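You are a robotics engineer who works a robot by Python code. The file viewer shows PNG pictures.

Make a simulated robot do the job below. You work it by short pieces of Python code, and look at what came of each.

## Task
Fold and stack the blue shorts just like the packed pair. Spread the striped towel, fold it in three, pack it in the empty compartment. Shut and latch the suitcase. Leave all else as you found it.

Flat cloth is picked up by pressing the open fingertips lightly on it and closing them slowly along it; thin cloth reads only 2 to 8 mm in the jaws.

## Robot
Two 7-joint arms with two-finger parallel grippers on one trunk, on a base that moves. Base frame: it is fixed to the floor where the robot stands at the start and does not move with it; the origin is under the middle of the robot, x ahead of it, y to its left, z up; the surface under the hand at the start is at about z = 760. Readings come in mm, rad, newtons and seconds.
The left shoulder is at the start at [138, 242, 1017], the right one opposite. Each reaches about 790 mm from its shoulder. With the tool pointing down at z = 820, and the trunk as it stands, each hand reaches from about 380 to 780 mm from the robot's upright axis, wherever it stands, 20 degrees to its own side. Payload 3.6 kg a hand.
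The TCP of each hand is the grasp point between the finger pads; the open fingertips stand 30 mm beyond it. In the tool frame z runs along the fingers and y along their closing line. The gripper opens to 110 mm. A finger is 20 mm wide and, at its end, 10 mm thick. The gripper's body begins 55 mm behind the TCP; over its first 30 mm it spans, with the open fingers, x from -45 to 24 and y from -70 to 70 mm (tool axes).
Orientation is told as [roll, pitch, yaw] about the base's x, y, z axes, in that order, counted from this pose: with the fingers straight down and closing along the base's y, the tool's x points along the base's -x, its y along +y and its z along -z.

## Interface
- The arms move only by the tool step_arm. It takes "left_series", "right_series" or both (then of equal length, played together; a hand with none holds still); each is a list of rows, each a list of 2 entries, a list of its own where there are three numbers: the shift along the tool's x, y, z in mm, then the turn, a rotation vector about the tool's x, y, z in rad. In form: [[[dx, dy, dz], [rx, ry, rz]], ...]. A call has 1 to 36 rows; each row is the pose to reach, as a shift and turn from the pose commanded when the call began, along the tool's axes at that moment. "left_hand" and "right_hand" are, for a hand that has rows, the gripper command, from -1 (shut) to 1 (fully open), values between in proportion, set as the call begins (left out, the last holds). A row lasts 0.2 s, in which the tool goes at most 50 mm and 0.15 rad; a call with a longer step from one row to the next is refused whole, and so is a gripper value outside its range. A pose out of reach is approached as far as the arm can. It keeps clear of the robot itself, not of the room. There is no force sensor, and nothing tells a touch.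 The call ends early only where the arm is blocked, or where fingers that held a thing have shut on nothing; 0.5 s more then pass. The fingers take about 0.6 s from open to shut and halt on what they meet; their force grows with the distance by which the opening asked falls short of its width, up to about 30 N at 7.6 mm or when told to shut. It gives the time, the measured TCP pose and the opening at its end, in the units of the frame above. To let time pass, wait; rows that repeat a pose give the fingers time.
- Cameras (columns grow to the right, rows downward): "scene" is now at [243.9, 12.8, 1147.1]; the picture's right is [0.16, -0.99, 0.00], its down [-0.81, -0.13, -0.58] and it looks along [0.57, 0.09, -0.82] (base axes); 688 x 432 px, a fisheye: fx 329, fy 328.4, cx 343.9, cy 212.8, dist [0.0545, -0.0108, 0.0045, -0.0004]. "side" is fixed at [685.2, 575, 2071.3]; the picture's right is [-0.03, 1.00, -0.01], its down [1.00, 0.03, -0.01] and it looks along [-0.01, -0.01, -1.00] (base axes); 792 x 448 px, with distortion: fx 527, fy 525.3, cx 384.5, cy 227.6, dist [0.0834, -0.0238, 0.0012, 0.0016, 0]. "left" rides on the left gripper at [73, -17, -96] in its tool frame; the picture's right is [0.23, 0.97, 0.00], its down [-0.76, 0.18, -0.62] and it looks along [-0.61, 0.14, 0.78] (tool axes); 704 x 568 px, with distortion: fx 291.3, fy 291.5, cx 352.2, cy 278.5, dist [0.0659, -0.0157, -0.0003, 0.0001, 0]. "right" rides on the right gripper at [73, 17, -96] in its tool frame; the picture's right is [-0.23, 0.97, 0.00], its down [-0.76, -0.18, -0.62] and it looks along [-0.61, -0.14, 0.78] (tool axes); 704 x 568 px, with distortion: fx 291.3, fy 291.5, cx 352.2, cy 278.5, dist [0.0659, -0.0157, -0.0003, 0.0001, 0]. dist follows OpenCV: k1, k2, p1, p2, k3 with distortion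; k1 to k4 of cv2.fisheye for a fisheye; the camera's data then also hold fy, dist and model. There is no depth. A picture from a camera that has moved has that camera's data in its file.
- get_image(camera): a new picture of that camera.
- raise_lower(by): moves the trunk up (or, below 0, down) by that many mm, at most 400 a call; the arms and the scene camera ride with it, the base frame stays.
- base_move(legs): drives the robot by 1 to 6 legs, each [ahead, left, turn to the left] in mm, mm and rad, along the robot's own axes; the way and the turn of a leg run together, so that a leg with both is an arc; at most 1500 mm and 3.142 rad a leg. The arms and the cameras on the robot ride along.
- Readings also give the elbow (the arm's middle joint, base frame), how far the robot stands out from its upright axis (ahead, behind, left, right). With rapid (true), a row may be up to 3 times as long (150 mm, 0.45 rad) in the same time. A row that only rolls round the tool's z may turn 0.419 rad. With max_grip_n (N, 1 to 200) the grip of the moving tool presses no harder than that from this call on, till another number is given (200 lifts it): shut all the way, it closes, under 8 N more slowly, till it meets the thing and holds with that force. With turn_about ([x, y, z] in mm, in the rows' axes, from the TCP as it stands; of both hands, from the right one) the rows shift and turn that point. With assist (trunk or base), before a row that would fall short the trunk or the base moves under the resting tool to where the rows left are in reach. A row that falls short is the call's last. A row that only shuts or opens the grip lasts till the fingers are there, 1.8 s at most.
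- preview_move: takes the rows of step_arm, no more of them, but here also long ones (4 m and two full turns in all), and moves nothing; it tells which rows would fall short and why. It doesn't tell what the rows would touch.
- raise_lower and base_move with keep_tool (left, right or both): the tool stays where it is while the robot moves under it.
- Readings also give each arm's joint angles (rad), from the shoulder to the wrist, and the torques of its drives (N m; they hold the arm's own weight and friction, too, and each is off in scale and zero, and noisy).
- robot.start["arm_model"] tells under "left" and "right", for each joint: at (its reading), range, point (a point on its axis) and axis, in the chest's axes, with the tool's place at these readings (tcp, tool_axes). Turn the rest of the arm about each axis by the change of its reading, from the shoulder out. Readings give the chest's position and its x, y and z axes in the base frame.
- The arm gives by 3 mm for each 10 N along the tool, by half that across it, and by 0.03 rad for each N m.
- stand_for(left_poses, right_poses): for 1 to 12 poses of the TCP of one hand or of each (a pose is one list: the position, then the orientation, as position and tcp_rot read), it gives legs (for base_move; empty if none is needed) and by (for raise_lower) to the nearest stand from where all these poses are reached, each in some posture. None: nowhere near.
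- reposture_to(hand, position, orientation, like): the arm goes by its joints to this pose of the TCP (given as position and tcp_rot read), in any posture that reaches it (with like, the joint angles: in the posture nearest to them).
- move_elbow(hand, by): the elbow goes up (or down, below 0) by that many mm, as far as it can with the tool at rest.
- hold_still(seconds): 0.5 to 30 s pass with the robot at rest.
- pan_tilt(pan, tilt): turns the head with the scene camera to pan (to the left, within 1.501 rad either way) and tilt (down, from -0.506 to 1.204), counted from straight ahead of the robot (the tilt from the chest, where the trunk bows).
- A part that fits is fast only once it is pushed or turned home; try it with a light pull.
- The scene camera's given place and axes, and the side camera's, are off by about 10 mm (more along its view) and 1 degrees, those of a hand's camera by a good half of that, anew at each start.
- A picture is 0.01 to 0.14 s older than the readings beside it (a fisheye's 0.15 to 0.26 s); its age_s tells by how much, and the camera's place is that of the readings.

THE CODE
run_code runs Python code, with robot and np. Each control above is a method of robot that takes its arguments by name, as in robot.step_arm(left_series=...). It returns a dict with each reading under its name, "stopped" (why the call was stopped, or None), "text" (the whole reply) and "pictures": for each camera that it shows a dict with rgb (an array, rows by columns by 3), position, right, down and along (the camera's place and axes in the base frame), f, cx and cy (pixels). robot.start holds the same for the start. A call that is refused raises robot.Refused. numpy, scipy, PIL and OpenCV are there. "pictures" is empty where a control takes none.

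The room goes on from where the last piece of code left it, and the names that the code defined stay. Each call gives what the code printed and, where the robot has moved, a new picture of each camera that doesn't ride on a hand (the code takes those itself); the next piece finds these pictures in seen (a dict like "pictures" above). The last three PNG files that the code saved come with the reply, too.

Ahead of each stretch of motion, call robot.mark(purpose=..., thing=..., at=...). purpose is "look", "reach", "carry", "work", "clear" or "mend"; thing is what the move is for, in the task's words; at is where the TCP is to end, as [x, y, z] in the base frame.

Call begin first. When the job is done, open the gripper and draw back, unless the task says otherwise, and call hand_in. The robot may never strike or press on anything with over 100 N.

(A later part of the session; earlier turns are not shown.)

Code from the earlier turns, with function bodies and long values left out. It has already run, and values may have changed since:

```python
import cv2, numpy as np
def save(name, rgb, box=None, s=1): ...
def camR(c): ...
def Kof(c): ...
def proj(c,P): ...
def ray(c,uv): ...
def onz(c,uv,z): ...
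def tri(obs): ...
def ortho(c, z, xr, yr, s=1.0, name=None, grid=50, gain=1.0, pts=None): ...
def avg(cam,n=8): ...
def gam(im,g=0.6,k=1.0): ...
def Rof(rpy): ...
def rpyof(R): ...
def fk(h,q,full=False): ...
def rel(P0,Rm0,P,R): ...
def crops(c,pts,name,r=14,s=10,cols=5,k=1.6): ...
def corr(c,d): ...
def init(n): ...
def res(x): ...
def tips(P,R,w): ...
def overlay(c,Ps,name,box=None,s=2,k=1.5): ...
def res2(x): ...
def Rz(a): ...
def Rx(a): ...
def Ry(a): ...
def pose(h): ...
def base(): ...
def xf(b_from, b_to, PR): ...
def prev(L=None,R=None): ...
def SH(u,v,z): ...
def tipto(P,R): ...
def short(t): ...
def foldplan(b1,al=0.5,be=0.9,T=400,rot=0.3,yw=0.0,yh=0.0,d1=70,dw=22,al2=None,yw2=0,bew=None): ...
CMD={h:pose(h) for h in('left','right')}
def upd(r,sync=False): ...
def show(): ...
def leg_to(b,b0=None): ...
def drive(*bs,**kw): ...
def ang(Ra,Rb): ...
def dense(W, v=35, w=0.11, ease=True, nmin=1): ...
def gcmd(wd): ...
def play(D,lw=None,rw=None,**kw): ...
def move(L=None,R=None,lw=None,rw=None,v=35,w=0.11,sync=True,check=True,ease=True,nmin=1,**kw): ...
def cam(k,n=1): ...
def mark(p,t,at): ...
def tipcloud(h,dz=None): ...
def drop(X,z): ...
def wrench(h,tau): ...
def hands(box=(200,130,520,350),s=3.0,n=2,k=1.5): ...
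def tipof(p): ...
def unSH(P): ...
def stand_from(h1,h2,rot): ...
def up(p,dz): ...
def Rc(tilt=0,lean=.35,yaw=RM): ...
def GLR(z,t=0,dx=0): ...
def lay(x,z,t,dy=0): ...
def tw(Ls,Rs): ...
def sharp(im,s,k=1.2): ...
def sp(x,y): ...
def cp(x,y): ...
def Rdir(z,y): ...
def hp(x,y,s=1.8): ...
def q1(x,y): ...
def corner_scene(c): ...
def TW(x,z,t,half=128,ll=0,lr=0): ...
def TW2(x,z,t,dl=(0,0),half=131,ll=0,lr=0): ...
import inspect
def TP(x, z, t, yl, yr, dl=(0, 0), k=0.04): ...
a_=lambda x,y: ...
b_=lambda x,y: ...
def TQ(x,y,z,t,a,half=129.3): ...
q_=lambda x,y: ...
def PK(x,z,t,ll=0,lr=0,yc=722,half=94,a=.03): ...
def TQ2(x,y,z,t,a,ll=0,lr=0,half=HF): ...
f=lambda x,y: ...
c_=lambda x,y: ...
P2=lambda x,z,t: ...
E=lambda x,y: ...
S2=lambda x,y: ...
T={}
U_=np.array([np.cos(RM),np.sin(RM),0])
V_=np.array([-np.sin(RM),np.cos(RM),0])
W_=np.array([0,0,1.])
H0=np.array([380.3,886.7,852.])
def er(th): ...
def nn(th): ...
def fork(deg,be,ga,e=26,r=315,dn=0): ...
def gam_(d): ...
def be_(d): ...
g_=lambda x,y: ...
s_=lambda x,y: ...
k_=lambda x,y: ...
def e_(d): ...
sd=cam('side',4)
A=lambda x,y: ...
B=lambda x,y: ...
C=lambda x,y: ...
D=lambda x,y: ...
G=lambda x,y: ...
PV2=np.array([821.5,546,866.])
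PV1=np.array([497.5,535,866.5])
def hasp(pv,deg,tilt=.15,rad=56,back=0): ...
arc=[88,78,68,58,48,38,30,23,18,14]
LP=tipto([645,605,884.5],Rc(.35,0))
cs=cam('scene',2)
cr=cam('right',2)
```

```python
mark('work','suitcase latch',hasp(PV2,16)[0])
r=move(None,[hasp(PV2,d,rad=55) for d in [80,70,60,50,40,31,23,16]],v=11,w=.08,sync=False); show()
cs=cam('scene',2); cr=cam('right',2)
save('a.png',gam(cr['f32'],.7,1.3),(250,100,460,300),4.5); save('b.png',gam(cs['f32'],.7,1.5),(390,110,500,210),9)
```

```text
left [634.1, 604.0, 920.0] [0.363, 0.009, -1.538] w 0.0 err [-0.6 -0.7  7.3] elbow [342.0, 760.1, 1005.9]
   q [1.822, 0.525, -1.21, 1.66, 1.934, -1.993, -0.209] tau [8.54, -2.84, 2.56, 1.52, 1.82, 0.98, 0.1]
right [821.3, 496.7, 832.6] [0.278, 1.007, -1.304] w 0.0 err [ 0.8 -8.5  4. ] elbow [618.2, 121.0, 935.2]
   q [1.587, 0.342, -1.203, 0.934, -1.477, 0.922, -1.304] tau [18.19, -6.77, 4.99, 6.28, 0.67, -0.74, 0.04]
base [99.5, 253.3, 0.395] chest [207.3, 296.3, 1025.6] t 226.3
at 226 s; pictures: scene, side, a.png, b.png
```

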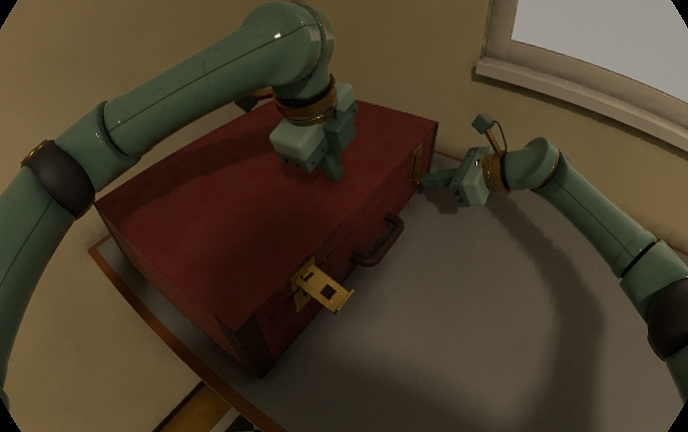

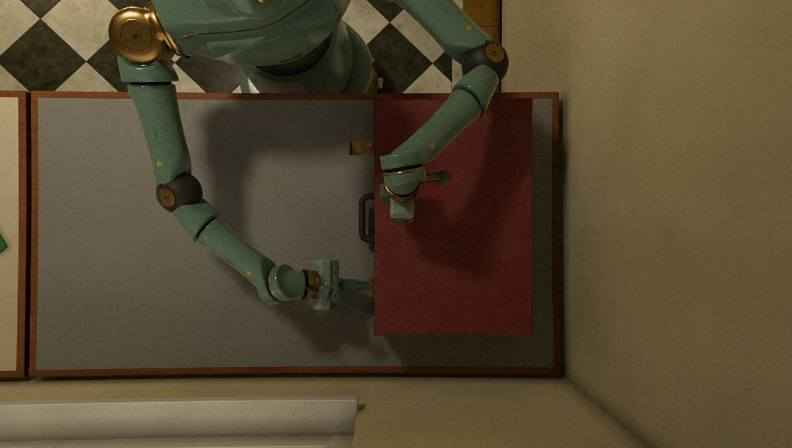

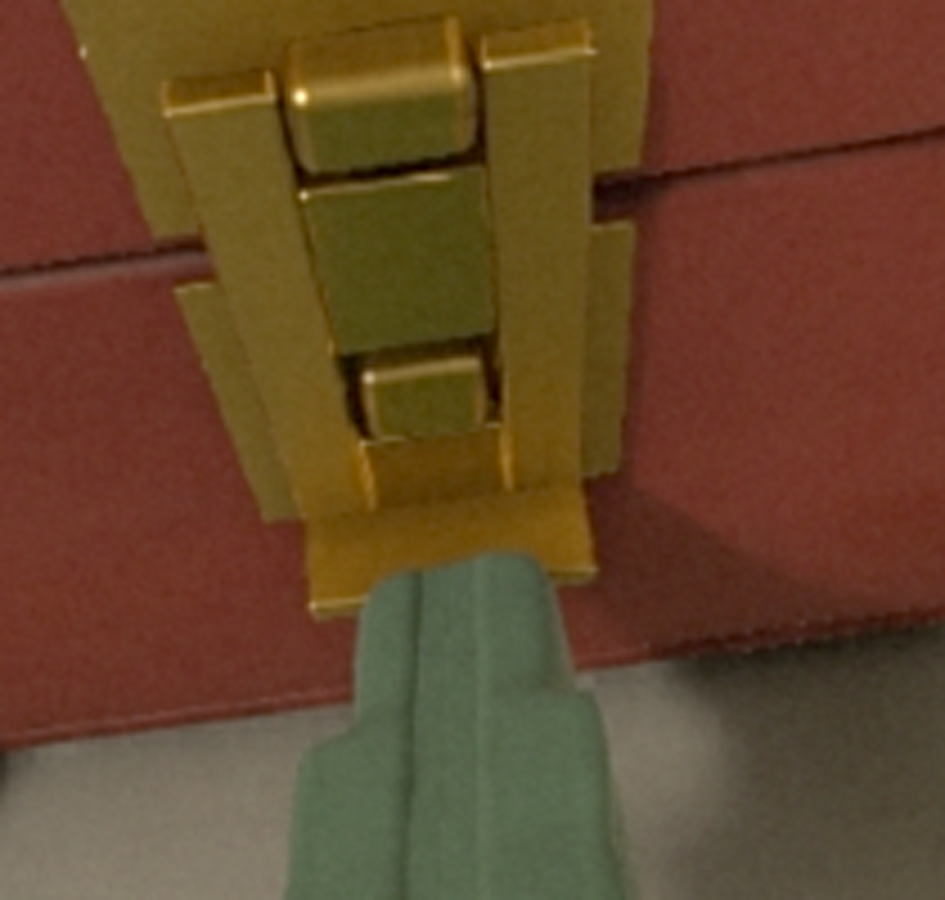

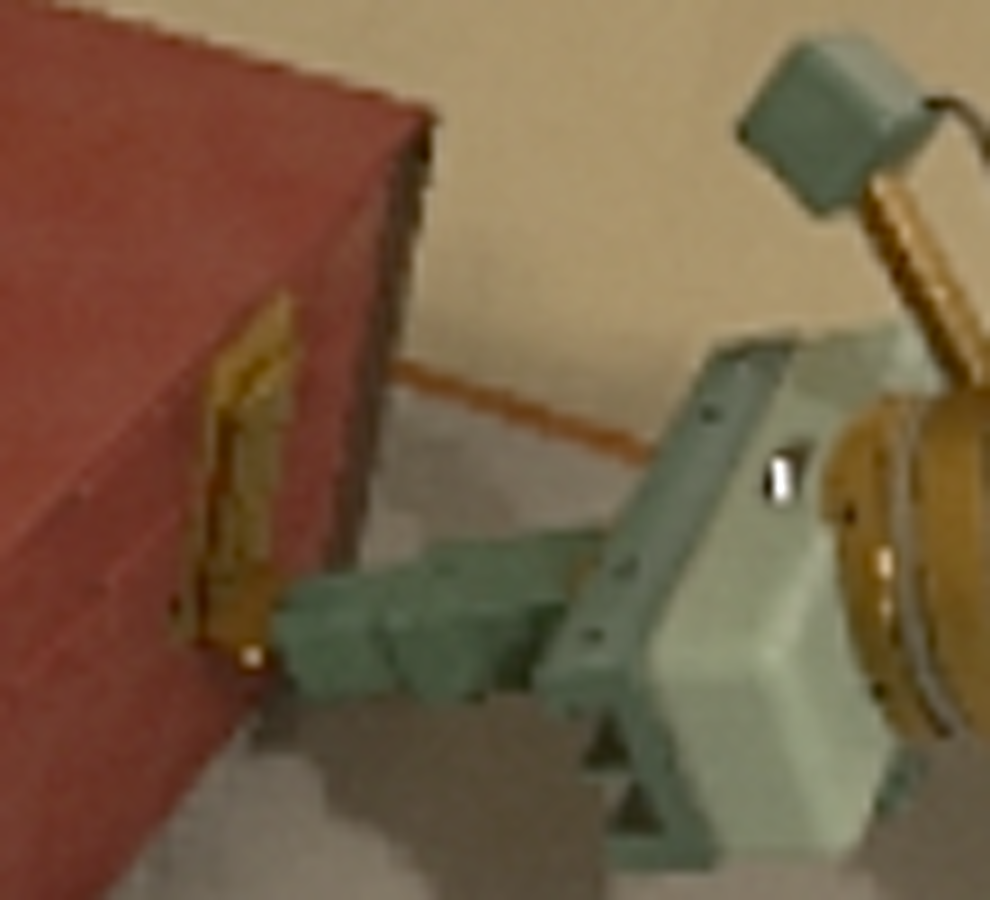

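```python
def pair(c,a,b,w):
    ra=ray(c,a)[0]; rb=ray(c,b)[0]
    s,res,_,_=np.linalg.lstsq(np.stack([-ra,rb],1),w*U_,rcond=None)
    m=c['position']+(s[0]*ra+s[1]*rb)/2
    return np.round([(m-H0)@U_,(m-H0)@V_,m[2]],1),np.round(np.sqrt(res),1)
E=lambda x,y:(250+x/4.5-.5,100+y/4.5-.5)
def hasp_report(c,pts):
    for n,(a,b,w) in pts.items(): print(n,*pair(c,E(*a),E(*b),w))
hasp_report(cr,dict(root=((165,116),(595,50),32),end=((303,516),(585,479),32),lip=((310,607),(597,568),32),plateTop=((175,290),(637,222),44),plateBot=((265,520),(618,472),44),upperBot=((155,238),(642,168),44)))
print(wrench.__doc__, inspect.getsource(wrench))
```

```text
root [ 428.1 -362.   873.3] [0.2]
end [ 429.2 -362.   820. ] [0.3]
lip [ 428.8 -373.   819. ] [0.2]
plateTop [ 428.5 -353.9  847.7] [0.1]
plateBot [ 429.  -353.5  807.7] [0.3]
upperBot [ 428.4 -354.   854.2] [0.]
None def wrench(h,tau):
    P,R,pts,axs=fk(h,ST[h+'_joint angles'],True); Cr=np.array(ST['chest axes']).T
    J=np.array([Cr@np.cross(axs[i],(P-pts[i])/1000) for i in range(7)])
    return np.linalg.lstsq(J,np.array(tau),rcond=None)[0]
at 226 s; pictures: none, as the robot has not moved
```

```python
mark('reach','suitcase latch',hasp(PV1,90,tilt=0.05)[0])
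p=[hasp(PV2,22,back=24),tipto([770,468,860],Rc(.14,.85)),tipto([640,458,895],Rc(.1,.62)),hasp(PV1,94,tilt=.05,back=24),hasp(PV1,90,tilt=.05,back=8)]
print(short(prev(None,p+[hasp(PV1,d,tilt=.05,rad=55) for d in [80,60,40,23,17]])))
r=move(None,p,v=32,w=.12,sync=False); show()
cs=cam('scene',3); cr=cam('right',2); sd=cam('side',3)
save('a.png',gam(cr['f32'],.7,1.3),(250,100,460,300),4.5); save('b.png',gam(cs['f32'],.7,1.5),(390,110,500,210),9); save('c.png',gam(sd['f32'],.7,1.5),(340,260,400,320),14)
```

```text
every row is in reach
left [634.1, 604.2, 919.9] [0.363, 0.002, -1.538] w 0.0 err [-0.6 -0.5  7.2] elbow [341.9, 760.0, 1006.8]
   q [1.822, 0.524, -1.208, 1.66, 1.937, -1.991, -0.208] tau [8.7, -0.07, 2.04, 0.82, 1.2, 0.1, 0.07]
right [498.2, 461.3, 900.3] [0.061, 0.492, -1.506] w 0.0 err [-0.1  0.4  0.4] elbow [628.0, 115.1, 1057.1]
   q [2.025, 0.38, -1.518, 2.136, -2.145, 1.424, 0.187] tau [13.62, 0.4, 7.72, -1.61, -0.26, -0.36, -0.01]
base [99.5, 253.4, 0.395] chest [208.0, 297.8, 1025.5] t 230.2
at 230 s; pictures: scene, side, a.png, b.png, c.png
```

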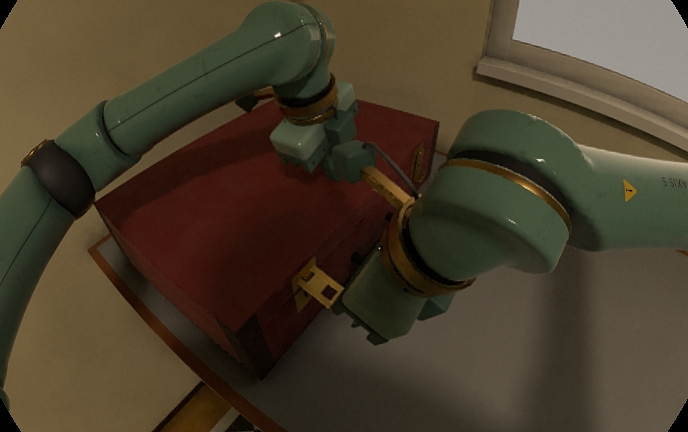

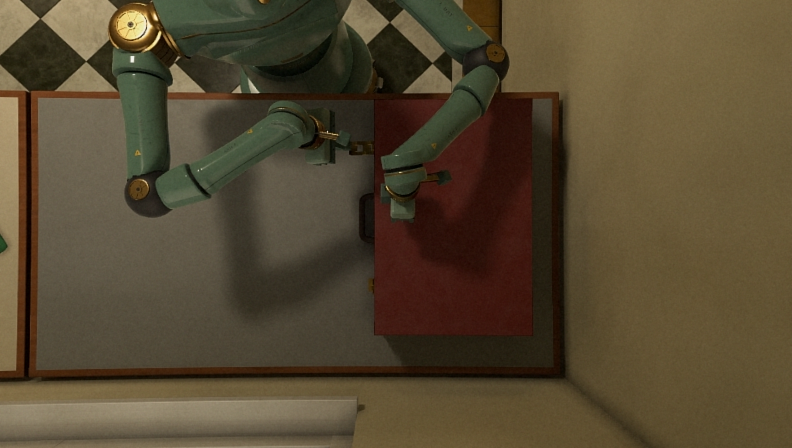

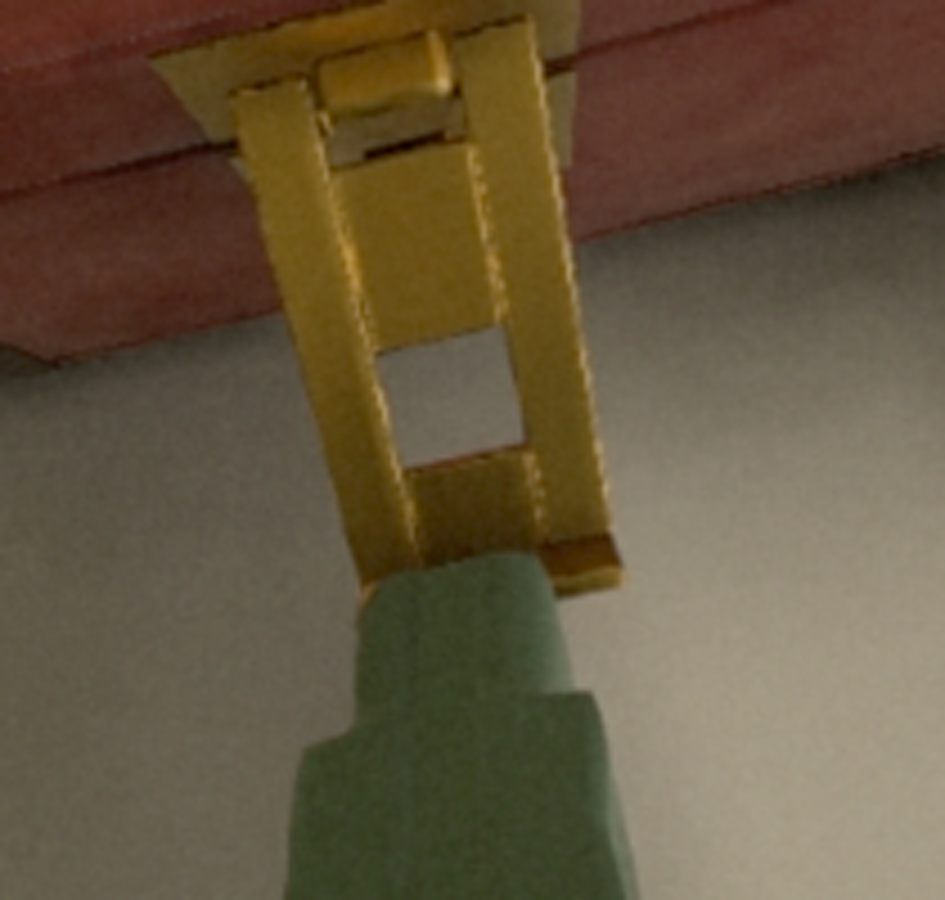

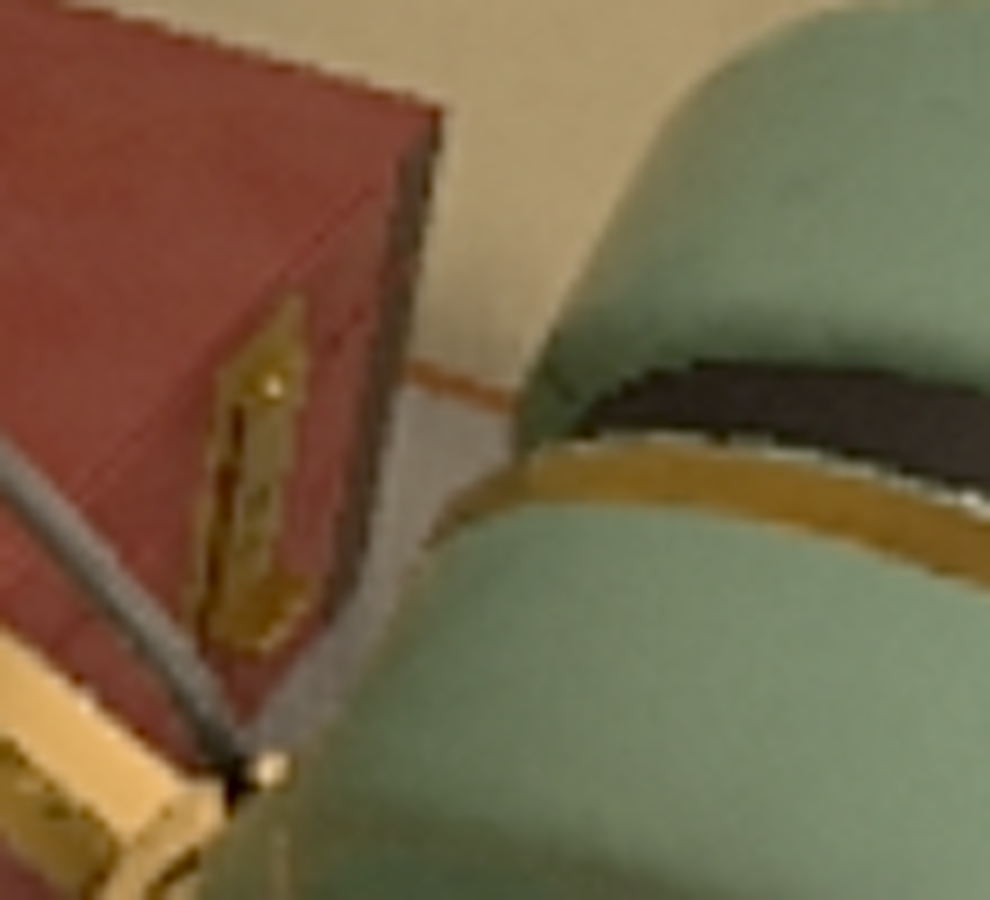

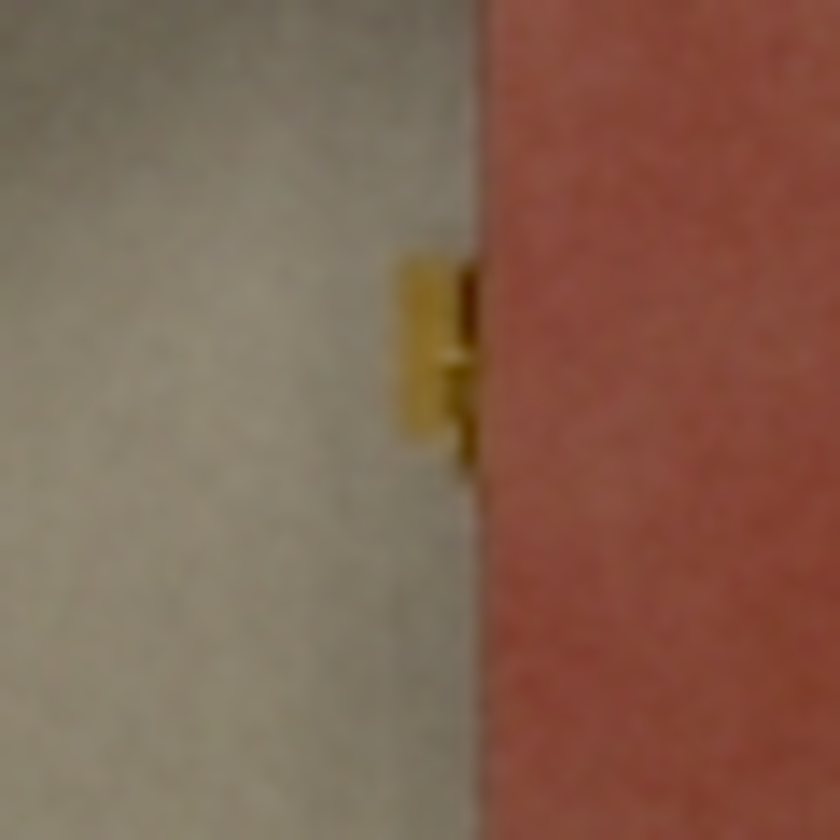

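```python
PV1=np.array([500.5,536,866.5])
mark('work','suitcase latch',hasp(PV1,17,tilt=.05)[0])
r=move(None,[hasp(PV1,d,tilt=.05,rad=54.5) for d in [87,78,68,58,48,39,31,23,17]],v=11,w=.08,sync=False); show()
cs=cam('scene',2); cr=cam('right',3)
save('a.png',gam(cr['f32'],.7,1.6),(250,100,460,300),4.5); save('b.png',gam(cs['f32'],.7,1.8),(270,235,380,335),9)
```

```text
left [634.1, 604.1, 920.0] [0.361, 0.007, -1.537] w 0.0 err [-0.6 -0.6  7.3] elbow [341.9, 760.0, 1006.8]
   q [1.824, 0.525, -1.21, 1.66, 1.937, -1.995, -0.209] tau [8.83, -2.42, 2.63, 1.59, 1.58, 0.85, 0.12]
right [501.1, 489.7, 832.1] [0.105, 1.011, -1.454] w 0.0 err [-0.  -4.9  1.9] elbow [615.8, 64.0, 923.1]
   q [1.555, 0.525, -1.538, 2.224, -2.766, 0.927, 0.447] tau [12.33, -4.21, 7.39, 1.29, -0.83, -0.93, 0.03]
base [99.5, 253.3, 0.395] chest [207.8, 296.7, 1025.6] t 232.7
at 233 s; pictures: scene, side, a.png, b.png
```

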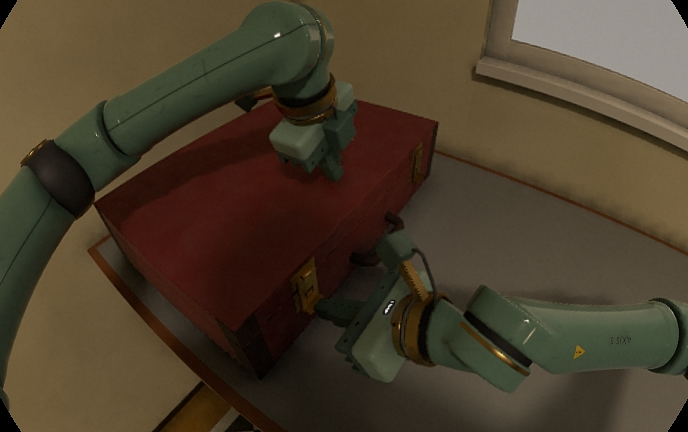

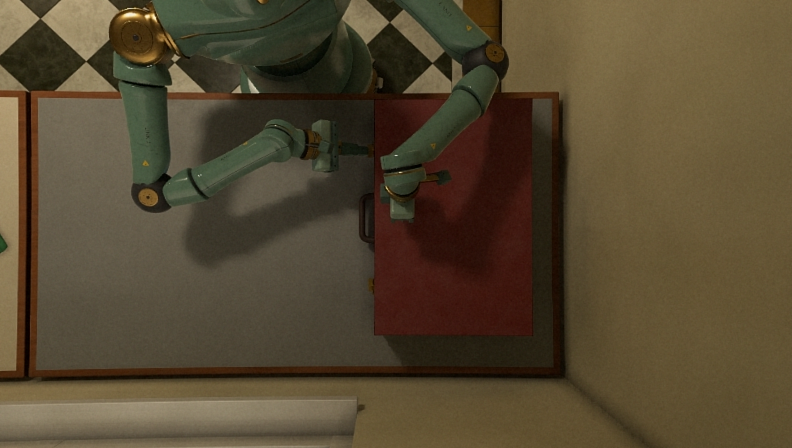

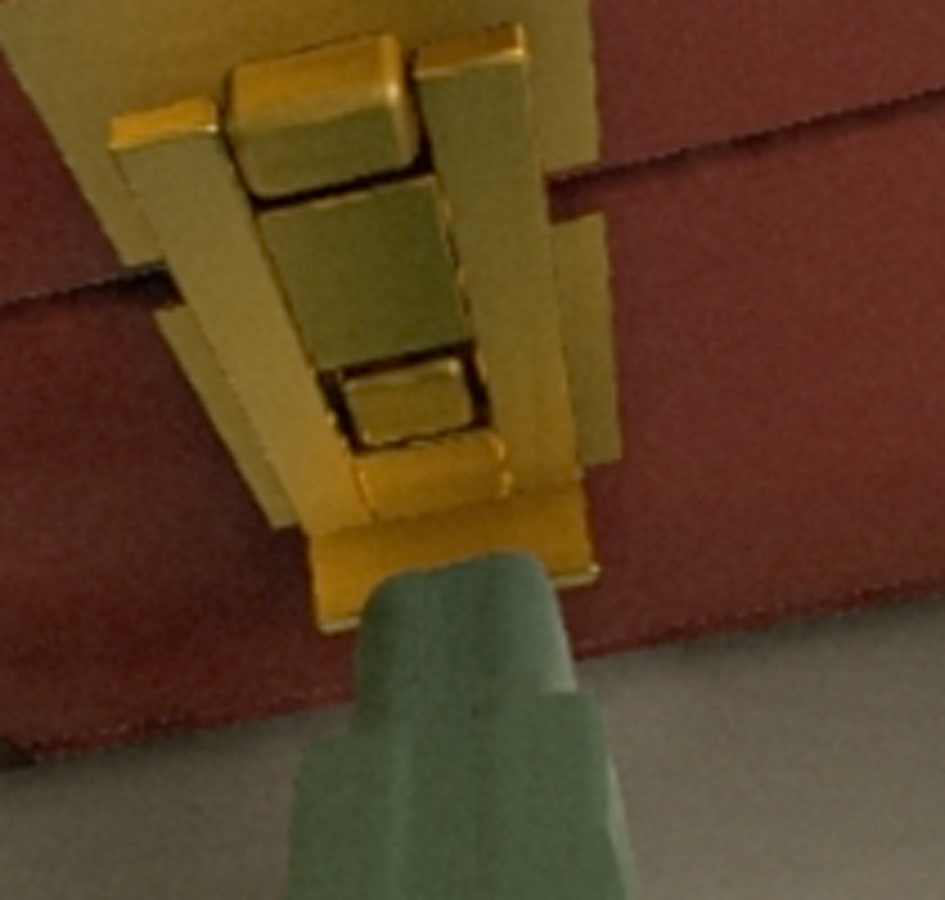

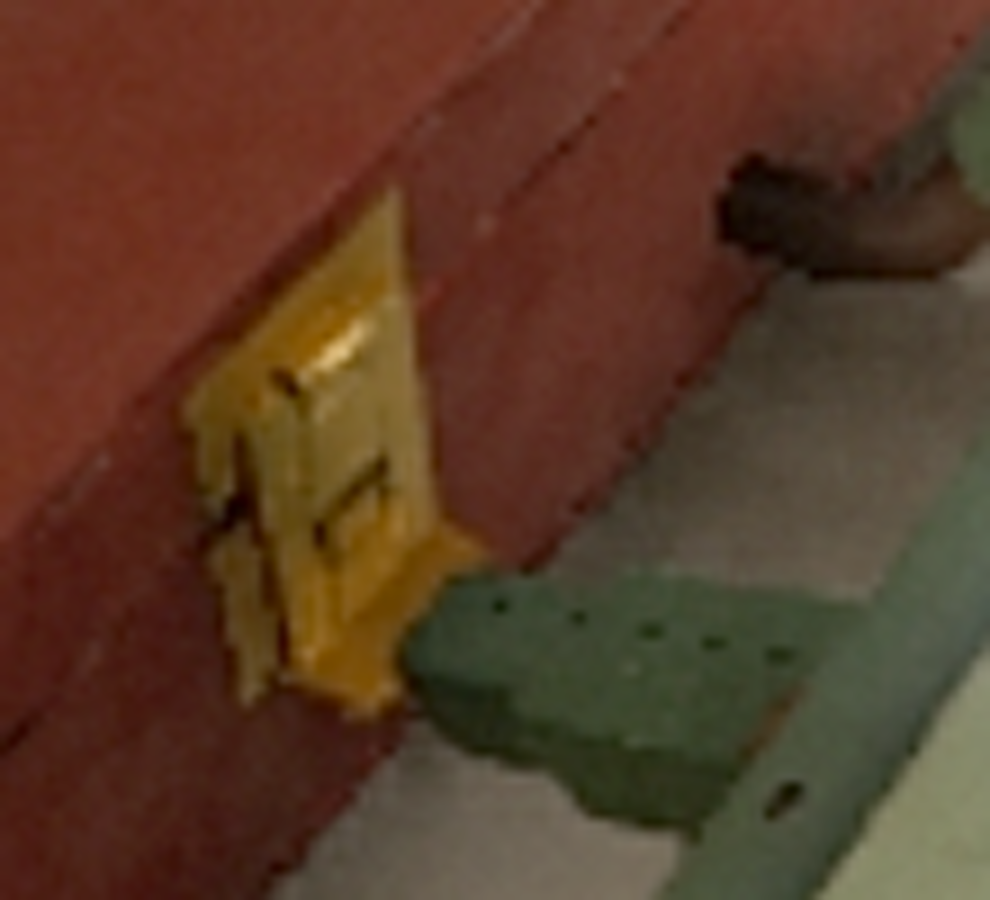

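```python
hasp_report(cr,dict(root=((110,151),(526,57),32),end=((310,537),(583,480),32),lip=((320,627),(598,568),32),plateTop=((153,312),(606,212),44),plateBot=((271,528),(620,460),44),upperBot=((125,268),(597,160),44)))
```

```text
root [ 107.  -357.6  871.1] [0.1]
end [ 108.  -358.3  816.1] [0.3]
lip [ 107.9 -369.5  815.4] [0.6]
plateTop [ 107.2 -350.1  846.2] [0.1]
plateBot [ 107.3 -350.   806.5] [0.2]
upperBot [ 106.7 -349.6  851.9] [0.3]
at 233 s; pictures: none, as the robot has not moved
```

```python
p=CMD['right']; q=(p[0]+p[1][:,2]*3+V_*2.5,p[1])
r=play({'right':[q,q]}); show()
cr=cam('right',3)
save('a.png',gam(cr['f32'],.7,1.6),(250,100,460,300),4.5)
```

```text
STOPPED stopped in row 2 (right hand): the arm was blocked; the commanded pose is now the measured one
clock: 233.4
left_position: [634.4, 604.8, 921.1]
left_tcp_rot: [0.363, 0.007, -1.538]
left_grip_width: 0.0
left_joint angles: [1.829, 0.525, -1.211, 1.662, 1.941, -1.995, -0.208]
left_joint torques: [14.18, 1.25, 6.2, -0.3, -0.35, -0.18, -0.02]
left_elbow: [341.9, 760.0, 1008.1]
right_position: [501.3, 490.5, 832.3]
right_tcp_rot: [0.103, 1.012, -1.454]
right_grip_width: 0.0
right_joint angles: [1.553, 0.527, -1.536, 2.225, -2.766, 0.923, 0.447]
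right_joint torques: [13.02, -1.92, 7.57, 3.7, -0.31, -0.86, 0.01]
right_elbow: [615.9, 63.9, 922.1]
right joints allow a turn about the tool's z of: [3.316, -3.84]
trunk travel left (down, up): [-139.0, 624.0]
robot x, y, heading: [99.4, 253.5, 0.395]
stands out: [670.0, 310.0, 450.0, 430.0]
chest position: [208.2, 297.5, 1025.2]
chest axes: [[0.8714, 0.3654, -0.3274], [-0.3866, 0.9223, 0.0006], [0.3022, 0.1261, 0.9449]]
head pan, tilt: [0.199, 0.719]
stopped in row 2 (right hand): the arm was blocked; the commanded pose is now the measured one
left [634.4, 604.8, 921.1] [0.363, 0.007, -1.538] w 0.0 err [-0.3  0.1  8.4] elbow [341.9, 760.0, 1008.1]
   q [1.829, 0.525, -1.211, 1.662, 1.941, -1.995, -0.208] tau [14.18, 1.25, 6.2, -0.3, -0.35, -0.18, -0.02]
right [501.3, 490.5, 832.3] [0.103, 1.012, -1.454] w 0.0 err [0. 0. 0.] elbow [615.9, 63.9, 922.1]
   q [1.553, 0.527, -1.536, 2.225, -2.766, 0.923, 0.447] tau [13.02, -1.92, 7.57, 3.7, -0.31, -0.86, 0.01]
base [99.4, 253.5, 0.395] chest [208.2, 297.5, 1025.2] t 233.4
at 234 s; pictures: scene, side, a.png
```

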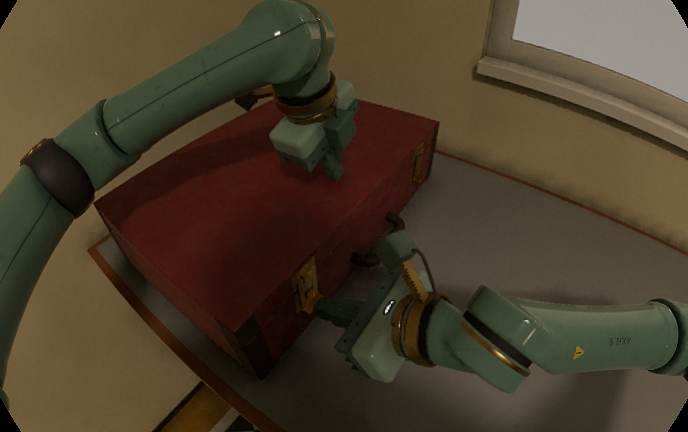

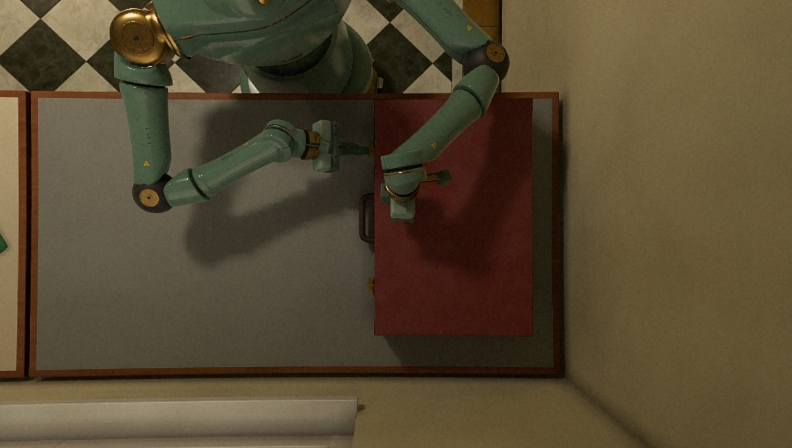

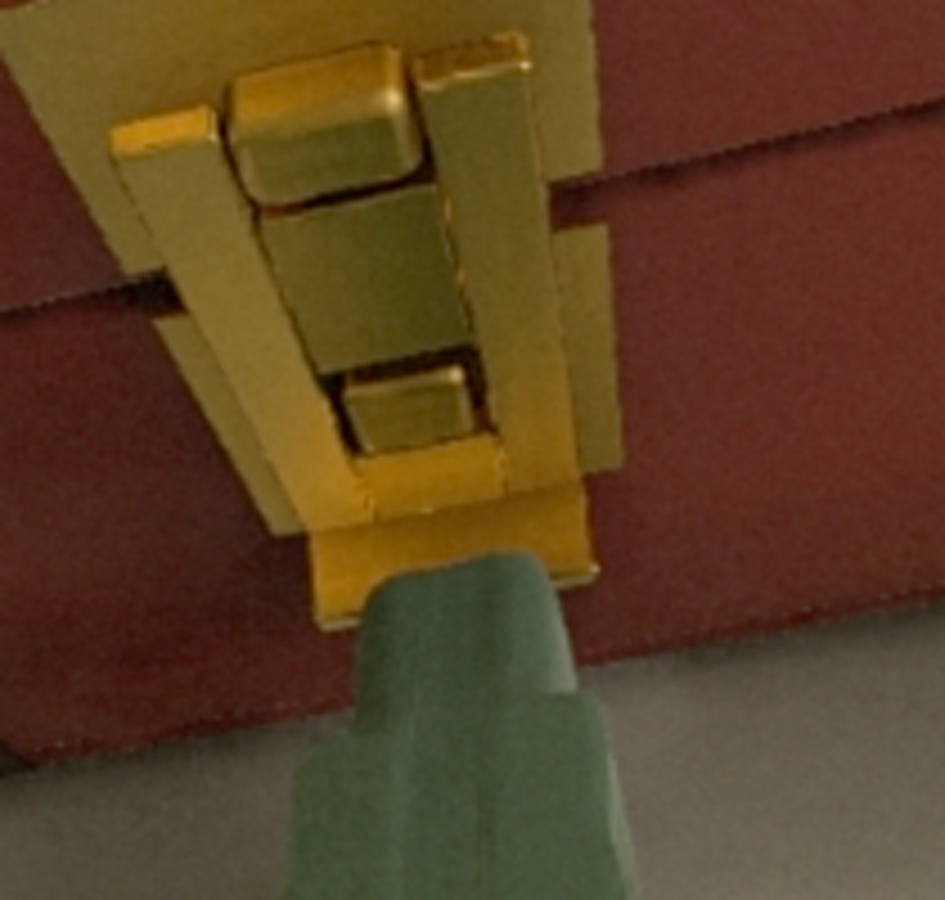

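```python
hasp_report(cr,dict(root=((111,158),(529,66),32),end=((310,537),(583,482),32),lip=((320,627),(598,568),32),plateTop=((152,320),(608,222),44),plateBot=((271,535),(623,468),44),upperBot=((126,277),(602,170),44)))
cr=cam('right',6)
save('a.png',gam(cr['f32'],.7,1.6),(300,160,400,245),10)
```

```text
root [ 107.7 -357.5  871.4] [0.2]
end [ 108.5 -357.2  816.1] [0.1]
lip [ 108.4 -368.4  815.6] [0.7]
plateTop [ 107.7 -350.3  846.8] [0.]
plateBot [ 107.9 -350.5  807.4] [0.3]
upperBot [ 107.5 -350.1  852.5] [0.2]
at 234 s; pictures: a.png
```

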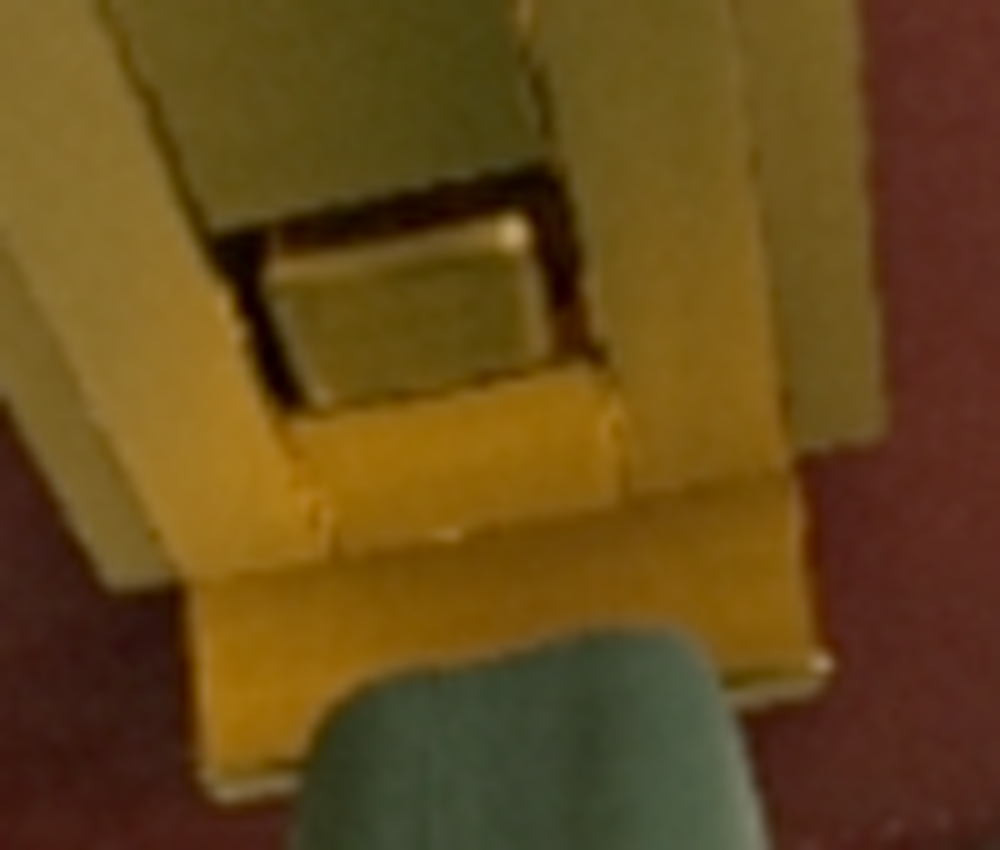

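```python
p=pose('right'); q=(p[0]-p[1][:,2]*14,p[1])
mark('clear','suitcase latch',q[0])
r=move(None,[q],v=12); show()
cr=cam('right',6); cs=cam('scene',6)
save('a.png',gam(cr['f32'],.7,1.6),(250,100,460,300),4.5); save('b.png',gam(cs['f32'],.7,1.8),(390,110,500,210),9); save('c.png',gam(cs['f32'],.7,1.8),(270,235,380,335),9)
```

```text
left [634.5, 604.9, 921.0] [0.363, 0.005, -1.538] w 0.0 err [-0.2  0.2  8.3] elbow [341.9, 760.0, 1008.1]
   q [1.827, 0.525, -1.21, 1.66, 1.941, -1.995, -0.208] tau [15.08, 1.28, 5.85, -0.4, -0.5, -0.39, 0.0]
right [501.8, 480.0, 839.1] [0.103, 1.011, -1.454] w 0.0 err [ 0.6  1.4 -0.6] elbow [617.0, 54.0, 926.9]
   q [1.564, 0.56, -1.525, 2.264, -2.749, 0.934, 0.442] tau [13.42, 0.46, 7.49, 3.26, -0.34, -0.56, -0.04]
base [99.5, 253.4, 0.395] chest [208.1, 297.8, 1025.4] t 234.5
at 234 s; pictures: scene, side, a.png, b.png, c.png
```

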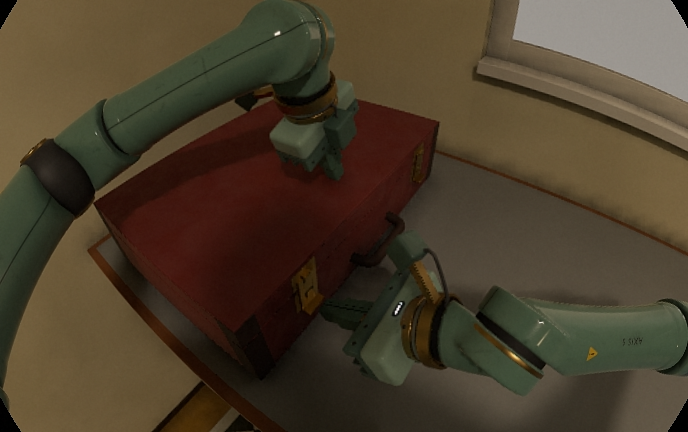

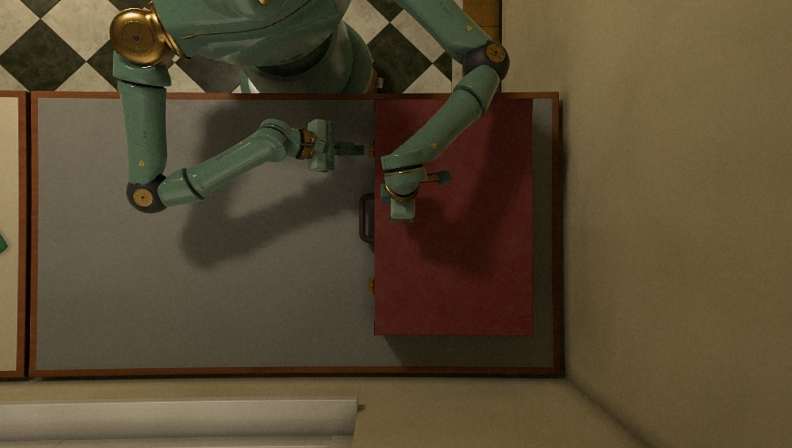

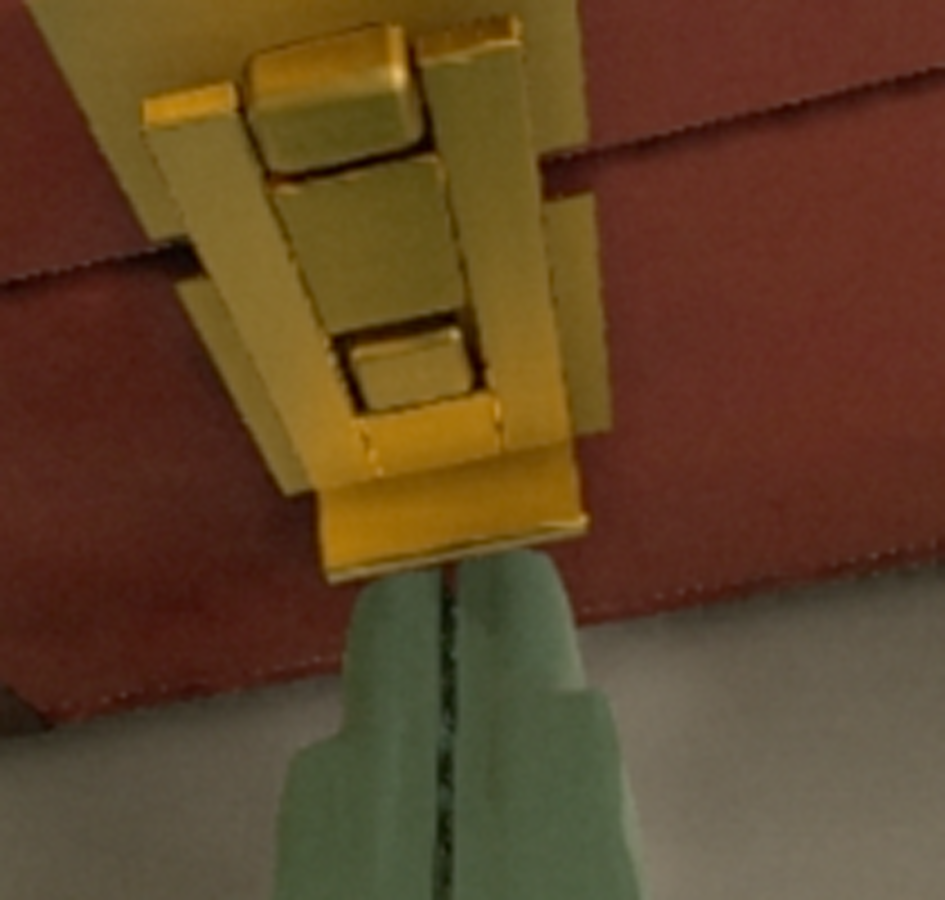

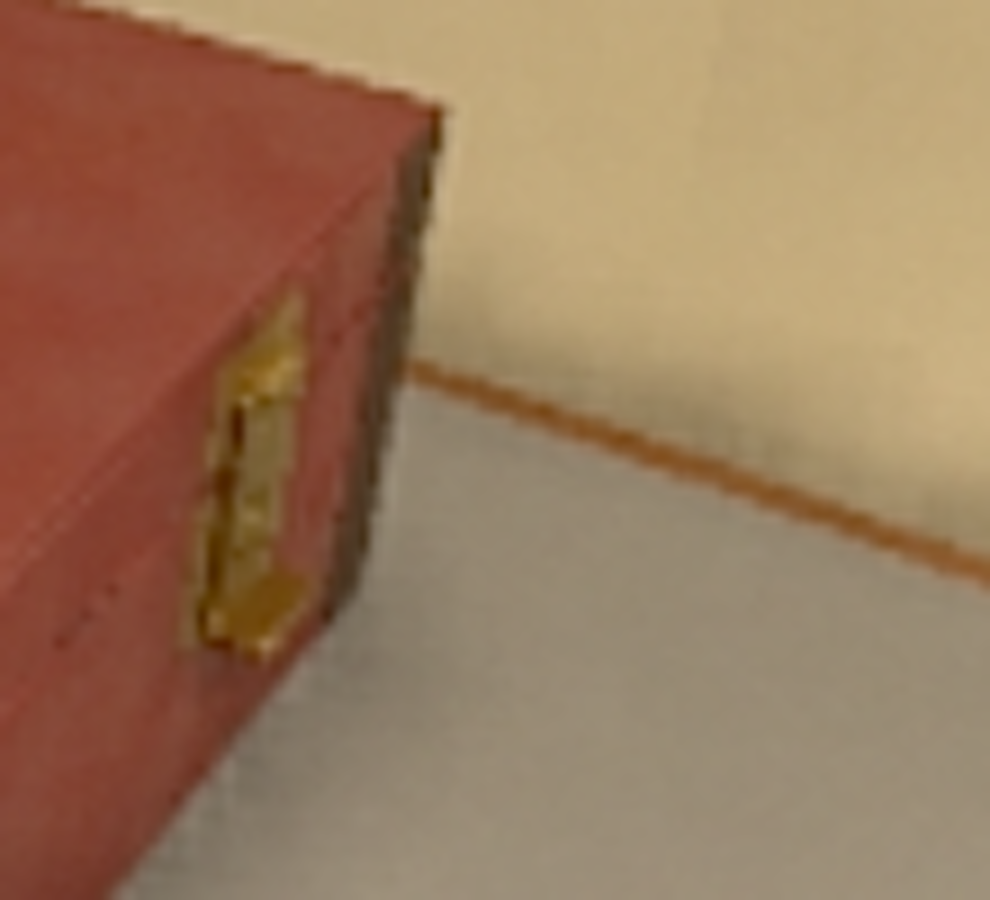

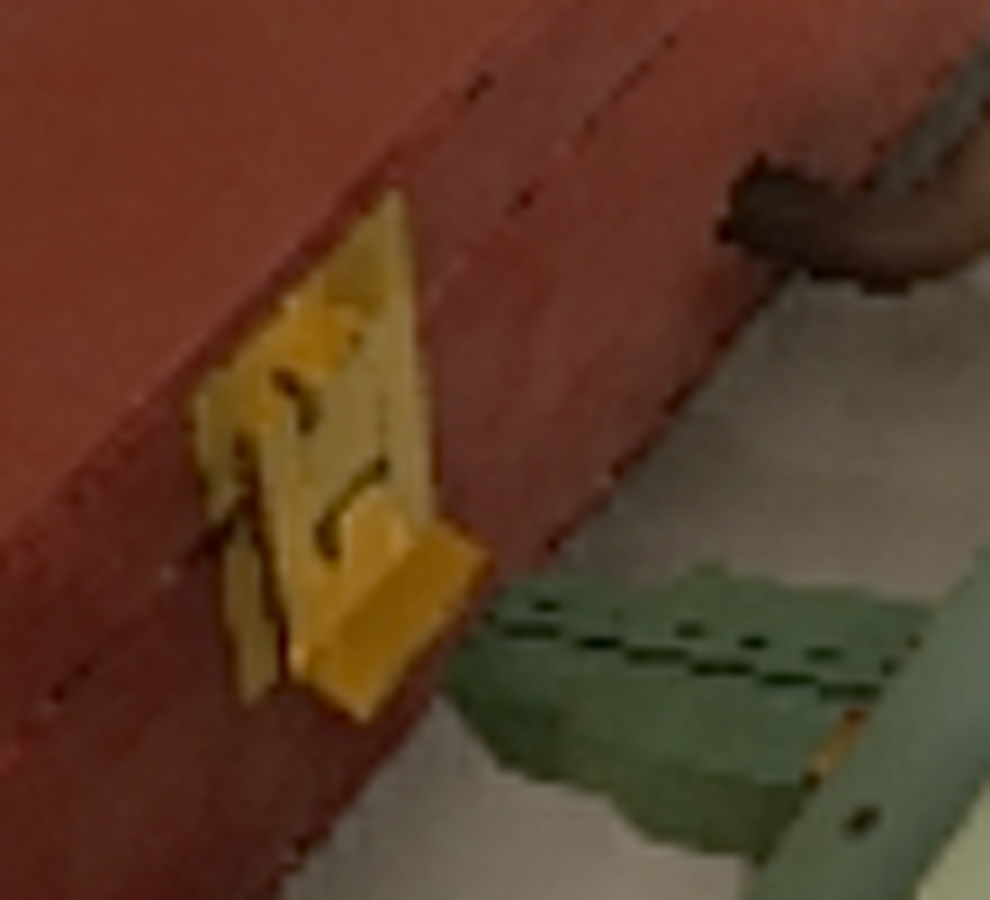

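```python
hasp_report(cr,dict(root=((144,130),(521,43),32),end=((317,492),(573,438),32),lip=((329,575),(586,518),32),plateTop=((175,284),(594,193),44),plateBot=((284,494),(611,429),44),upperBot=((152,243),(587,144),44)))
# overlay of both flaps at 0 and 5 degrees in the head picture
def flap(u,a):
    a=np.radians(a); pv=H0+u*U_-357.5*V_; pv[2]=866
    d=-np.sin(a)*V_-np.cos(a)*W_; o=-np.cos(a)*V_+np.sin(a)*W_
    return [pv+s*16*U_+l*d+k*o for s in(-1,1) for l,k in((0,1.5),(51,1.5),(51,13))]
for u in(117,441): print(np.round(proj(cs,flap(u,0))-proj(cs,flap(u,5)),1).tolist())
sd=cam('side',8)
im=np.vstack([gam(sd['f32'],.7,1.7)[135:163,358:388],gam(sd['f32'],.7,1.7)[272:300,358:388]]); save('a.png',im,None,16)
```

```text
root [ 107.4 -357.4  870.6] [0.]
end [ 108.1 -357.4  816.1] [0.3]
lip [ 108.  -367.5  813.8] [0.8]
plateTop [ 107.4 -349.9  845.6] [0.1]
plateBot [ 107.6 -349.5  805.3] [0.1]
upperBot [ 107.  -349.5  851.2] [0.2]
[[0.0, 0.1], [-2.8, -1.6], [-2.8, -1.1], [0.0, 0.1], [-2.8, -1.4], [-2.8, -1.0]]
[[-0.0, 0.1], [-2.2, -0.7], [-2.3, -0.2], [-0.0, 0.1], [-2.1, -0.6], [-2.2, -0.2]]
at 234 s; pictures: a.png
```

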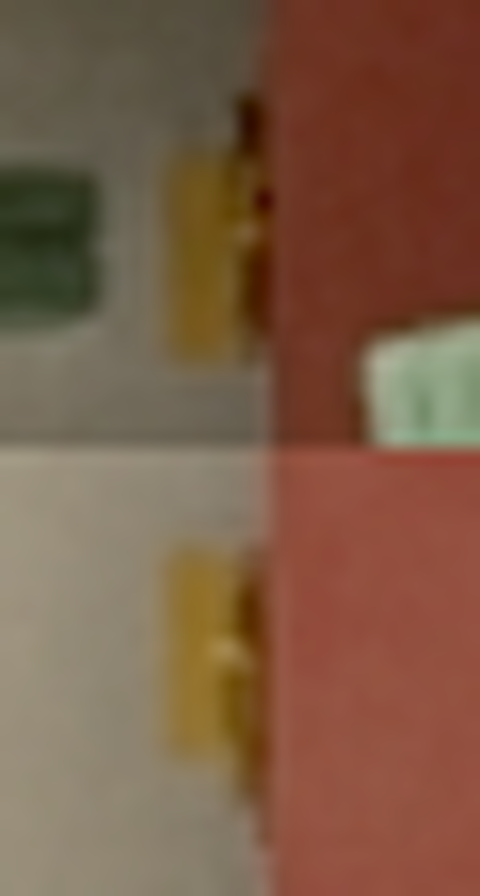

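```python
CMD['left']=pose('left'); CMD['right']=pose('right')
Le=tipto([610,560,1000],Rc(.35,0)); Re=tipto([520,385,935],Rc(.1,.7))
mark('clear','suitcase',Re[0])
a=[tipto([641,603,915],Rc(.35,0))]; b=[tipto([502,482,840],Rc(.05,1.0))]
D=dense({'left':[CMD['left']]+a+[Le],'right':[CMD['right']]+b+[Re]},30,.1,True,1)
print(short(prev(a+[Le],b+[Re])))
play({h:p[:2] for h,p in D.items()})
r=play({h:p[2:] for h,p in D.items()},lw=110,rw=110); show()
cs=cam('scene',3); sd=cam('side',3); cr=cam('right',3)
save('a.png',gam(cs['f32'],.7,1.5),None,2); save('b.png',gam(cr['f32'],.7,1.4),None,1.5)
s0=robot.start['pictures']['side']['rgb']; save('c.png',np.vstack([s0,sd['rgb']]),None,1.4)
```

```text
every row is in reach
left [600.7, 559.6, 1025.9] [0.353, 0.003, -1.538] w 110.0 err [ 1.  -0.1 -2.3] elbow [345.9, 744.9, 1092.8]
   q [2.138, 0.473, -1.272, 1.679, 2.288, -2.133, 0.014] tau [14.51, 0.53, 7.04, -1.32, -0.24, -0.01, 0.0]
right [518.0, 365.7, 958.1] [0.129, 0.693, -1.454] w 110.0 err [-0.4  0.1  0.3] elbow [610.0, -24.9, 1064.0]
   q [2.082, 0.831, -1.388, 2.442, -2.002, 1.278, 0.117] tau [11.54, -0.4, 6.53, -2.83, -0.46, -0.42, 0.07]
base [99.5, 253.4, 0.395] chest [208.9, 298.2, 1024.4] t 237.7
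at 238 s; pictures: scene, side, a.png, b.png, c.png
```

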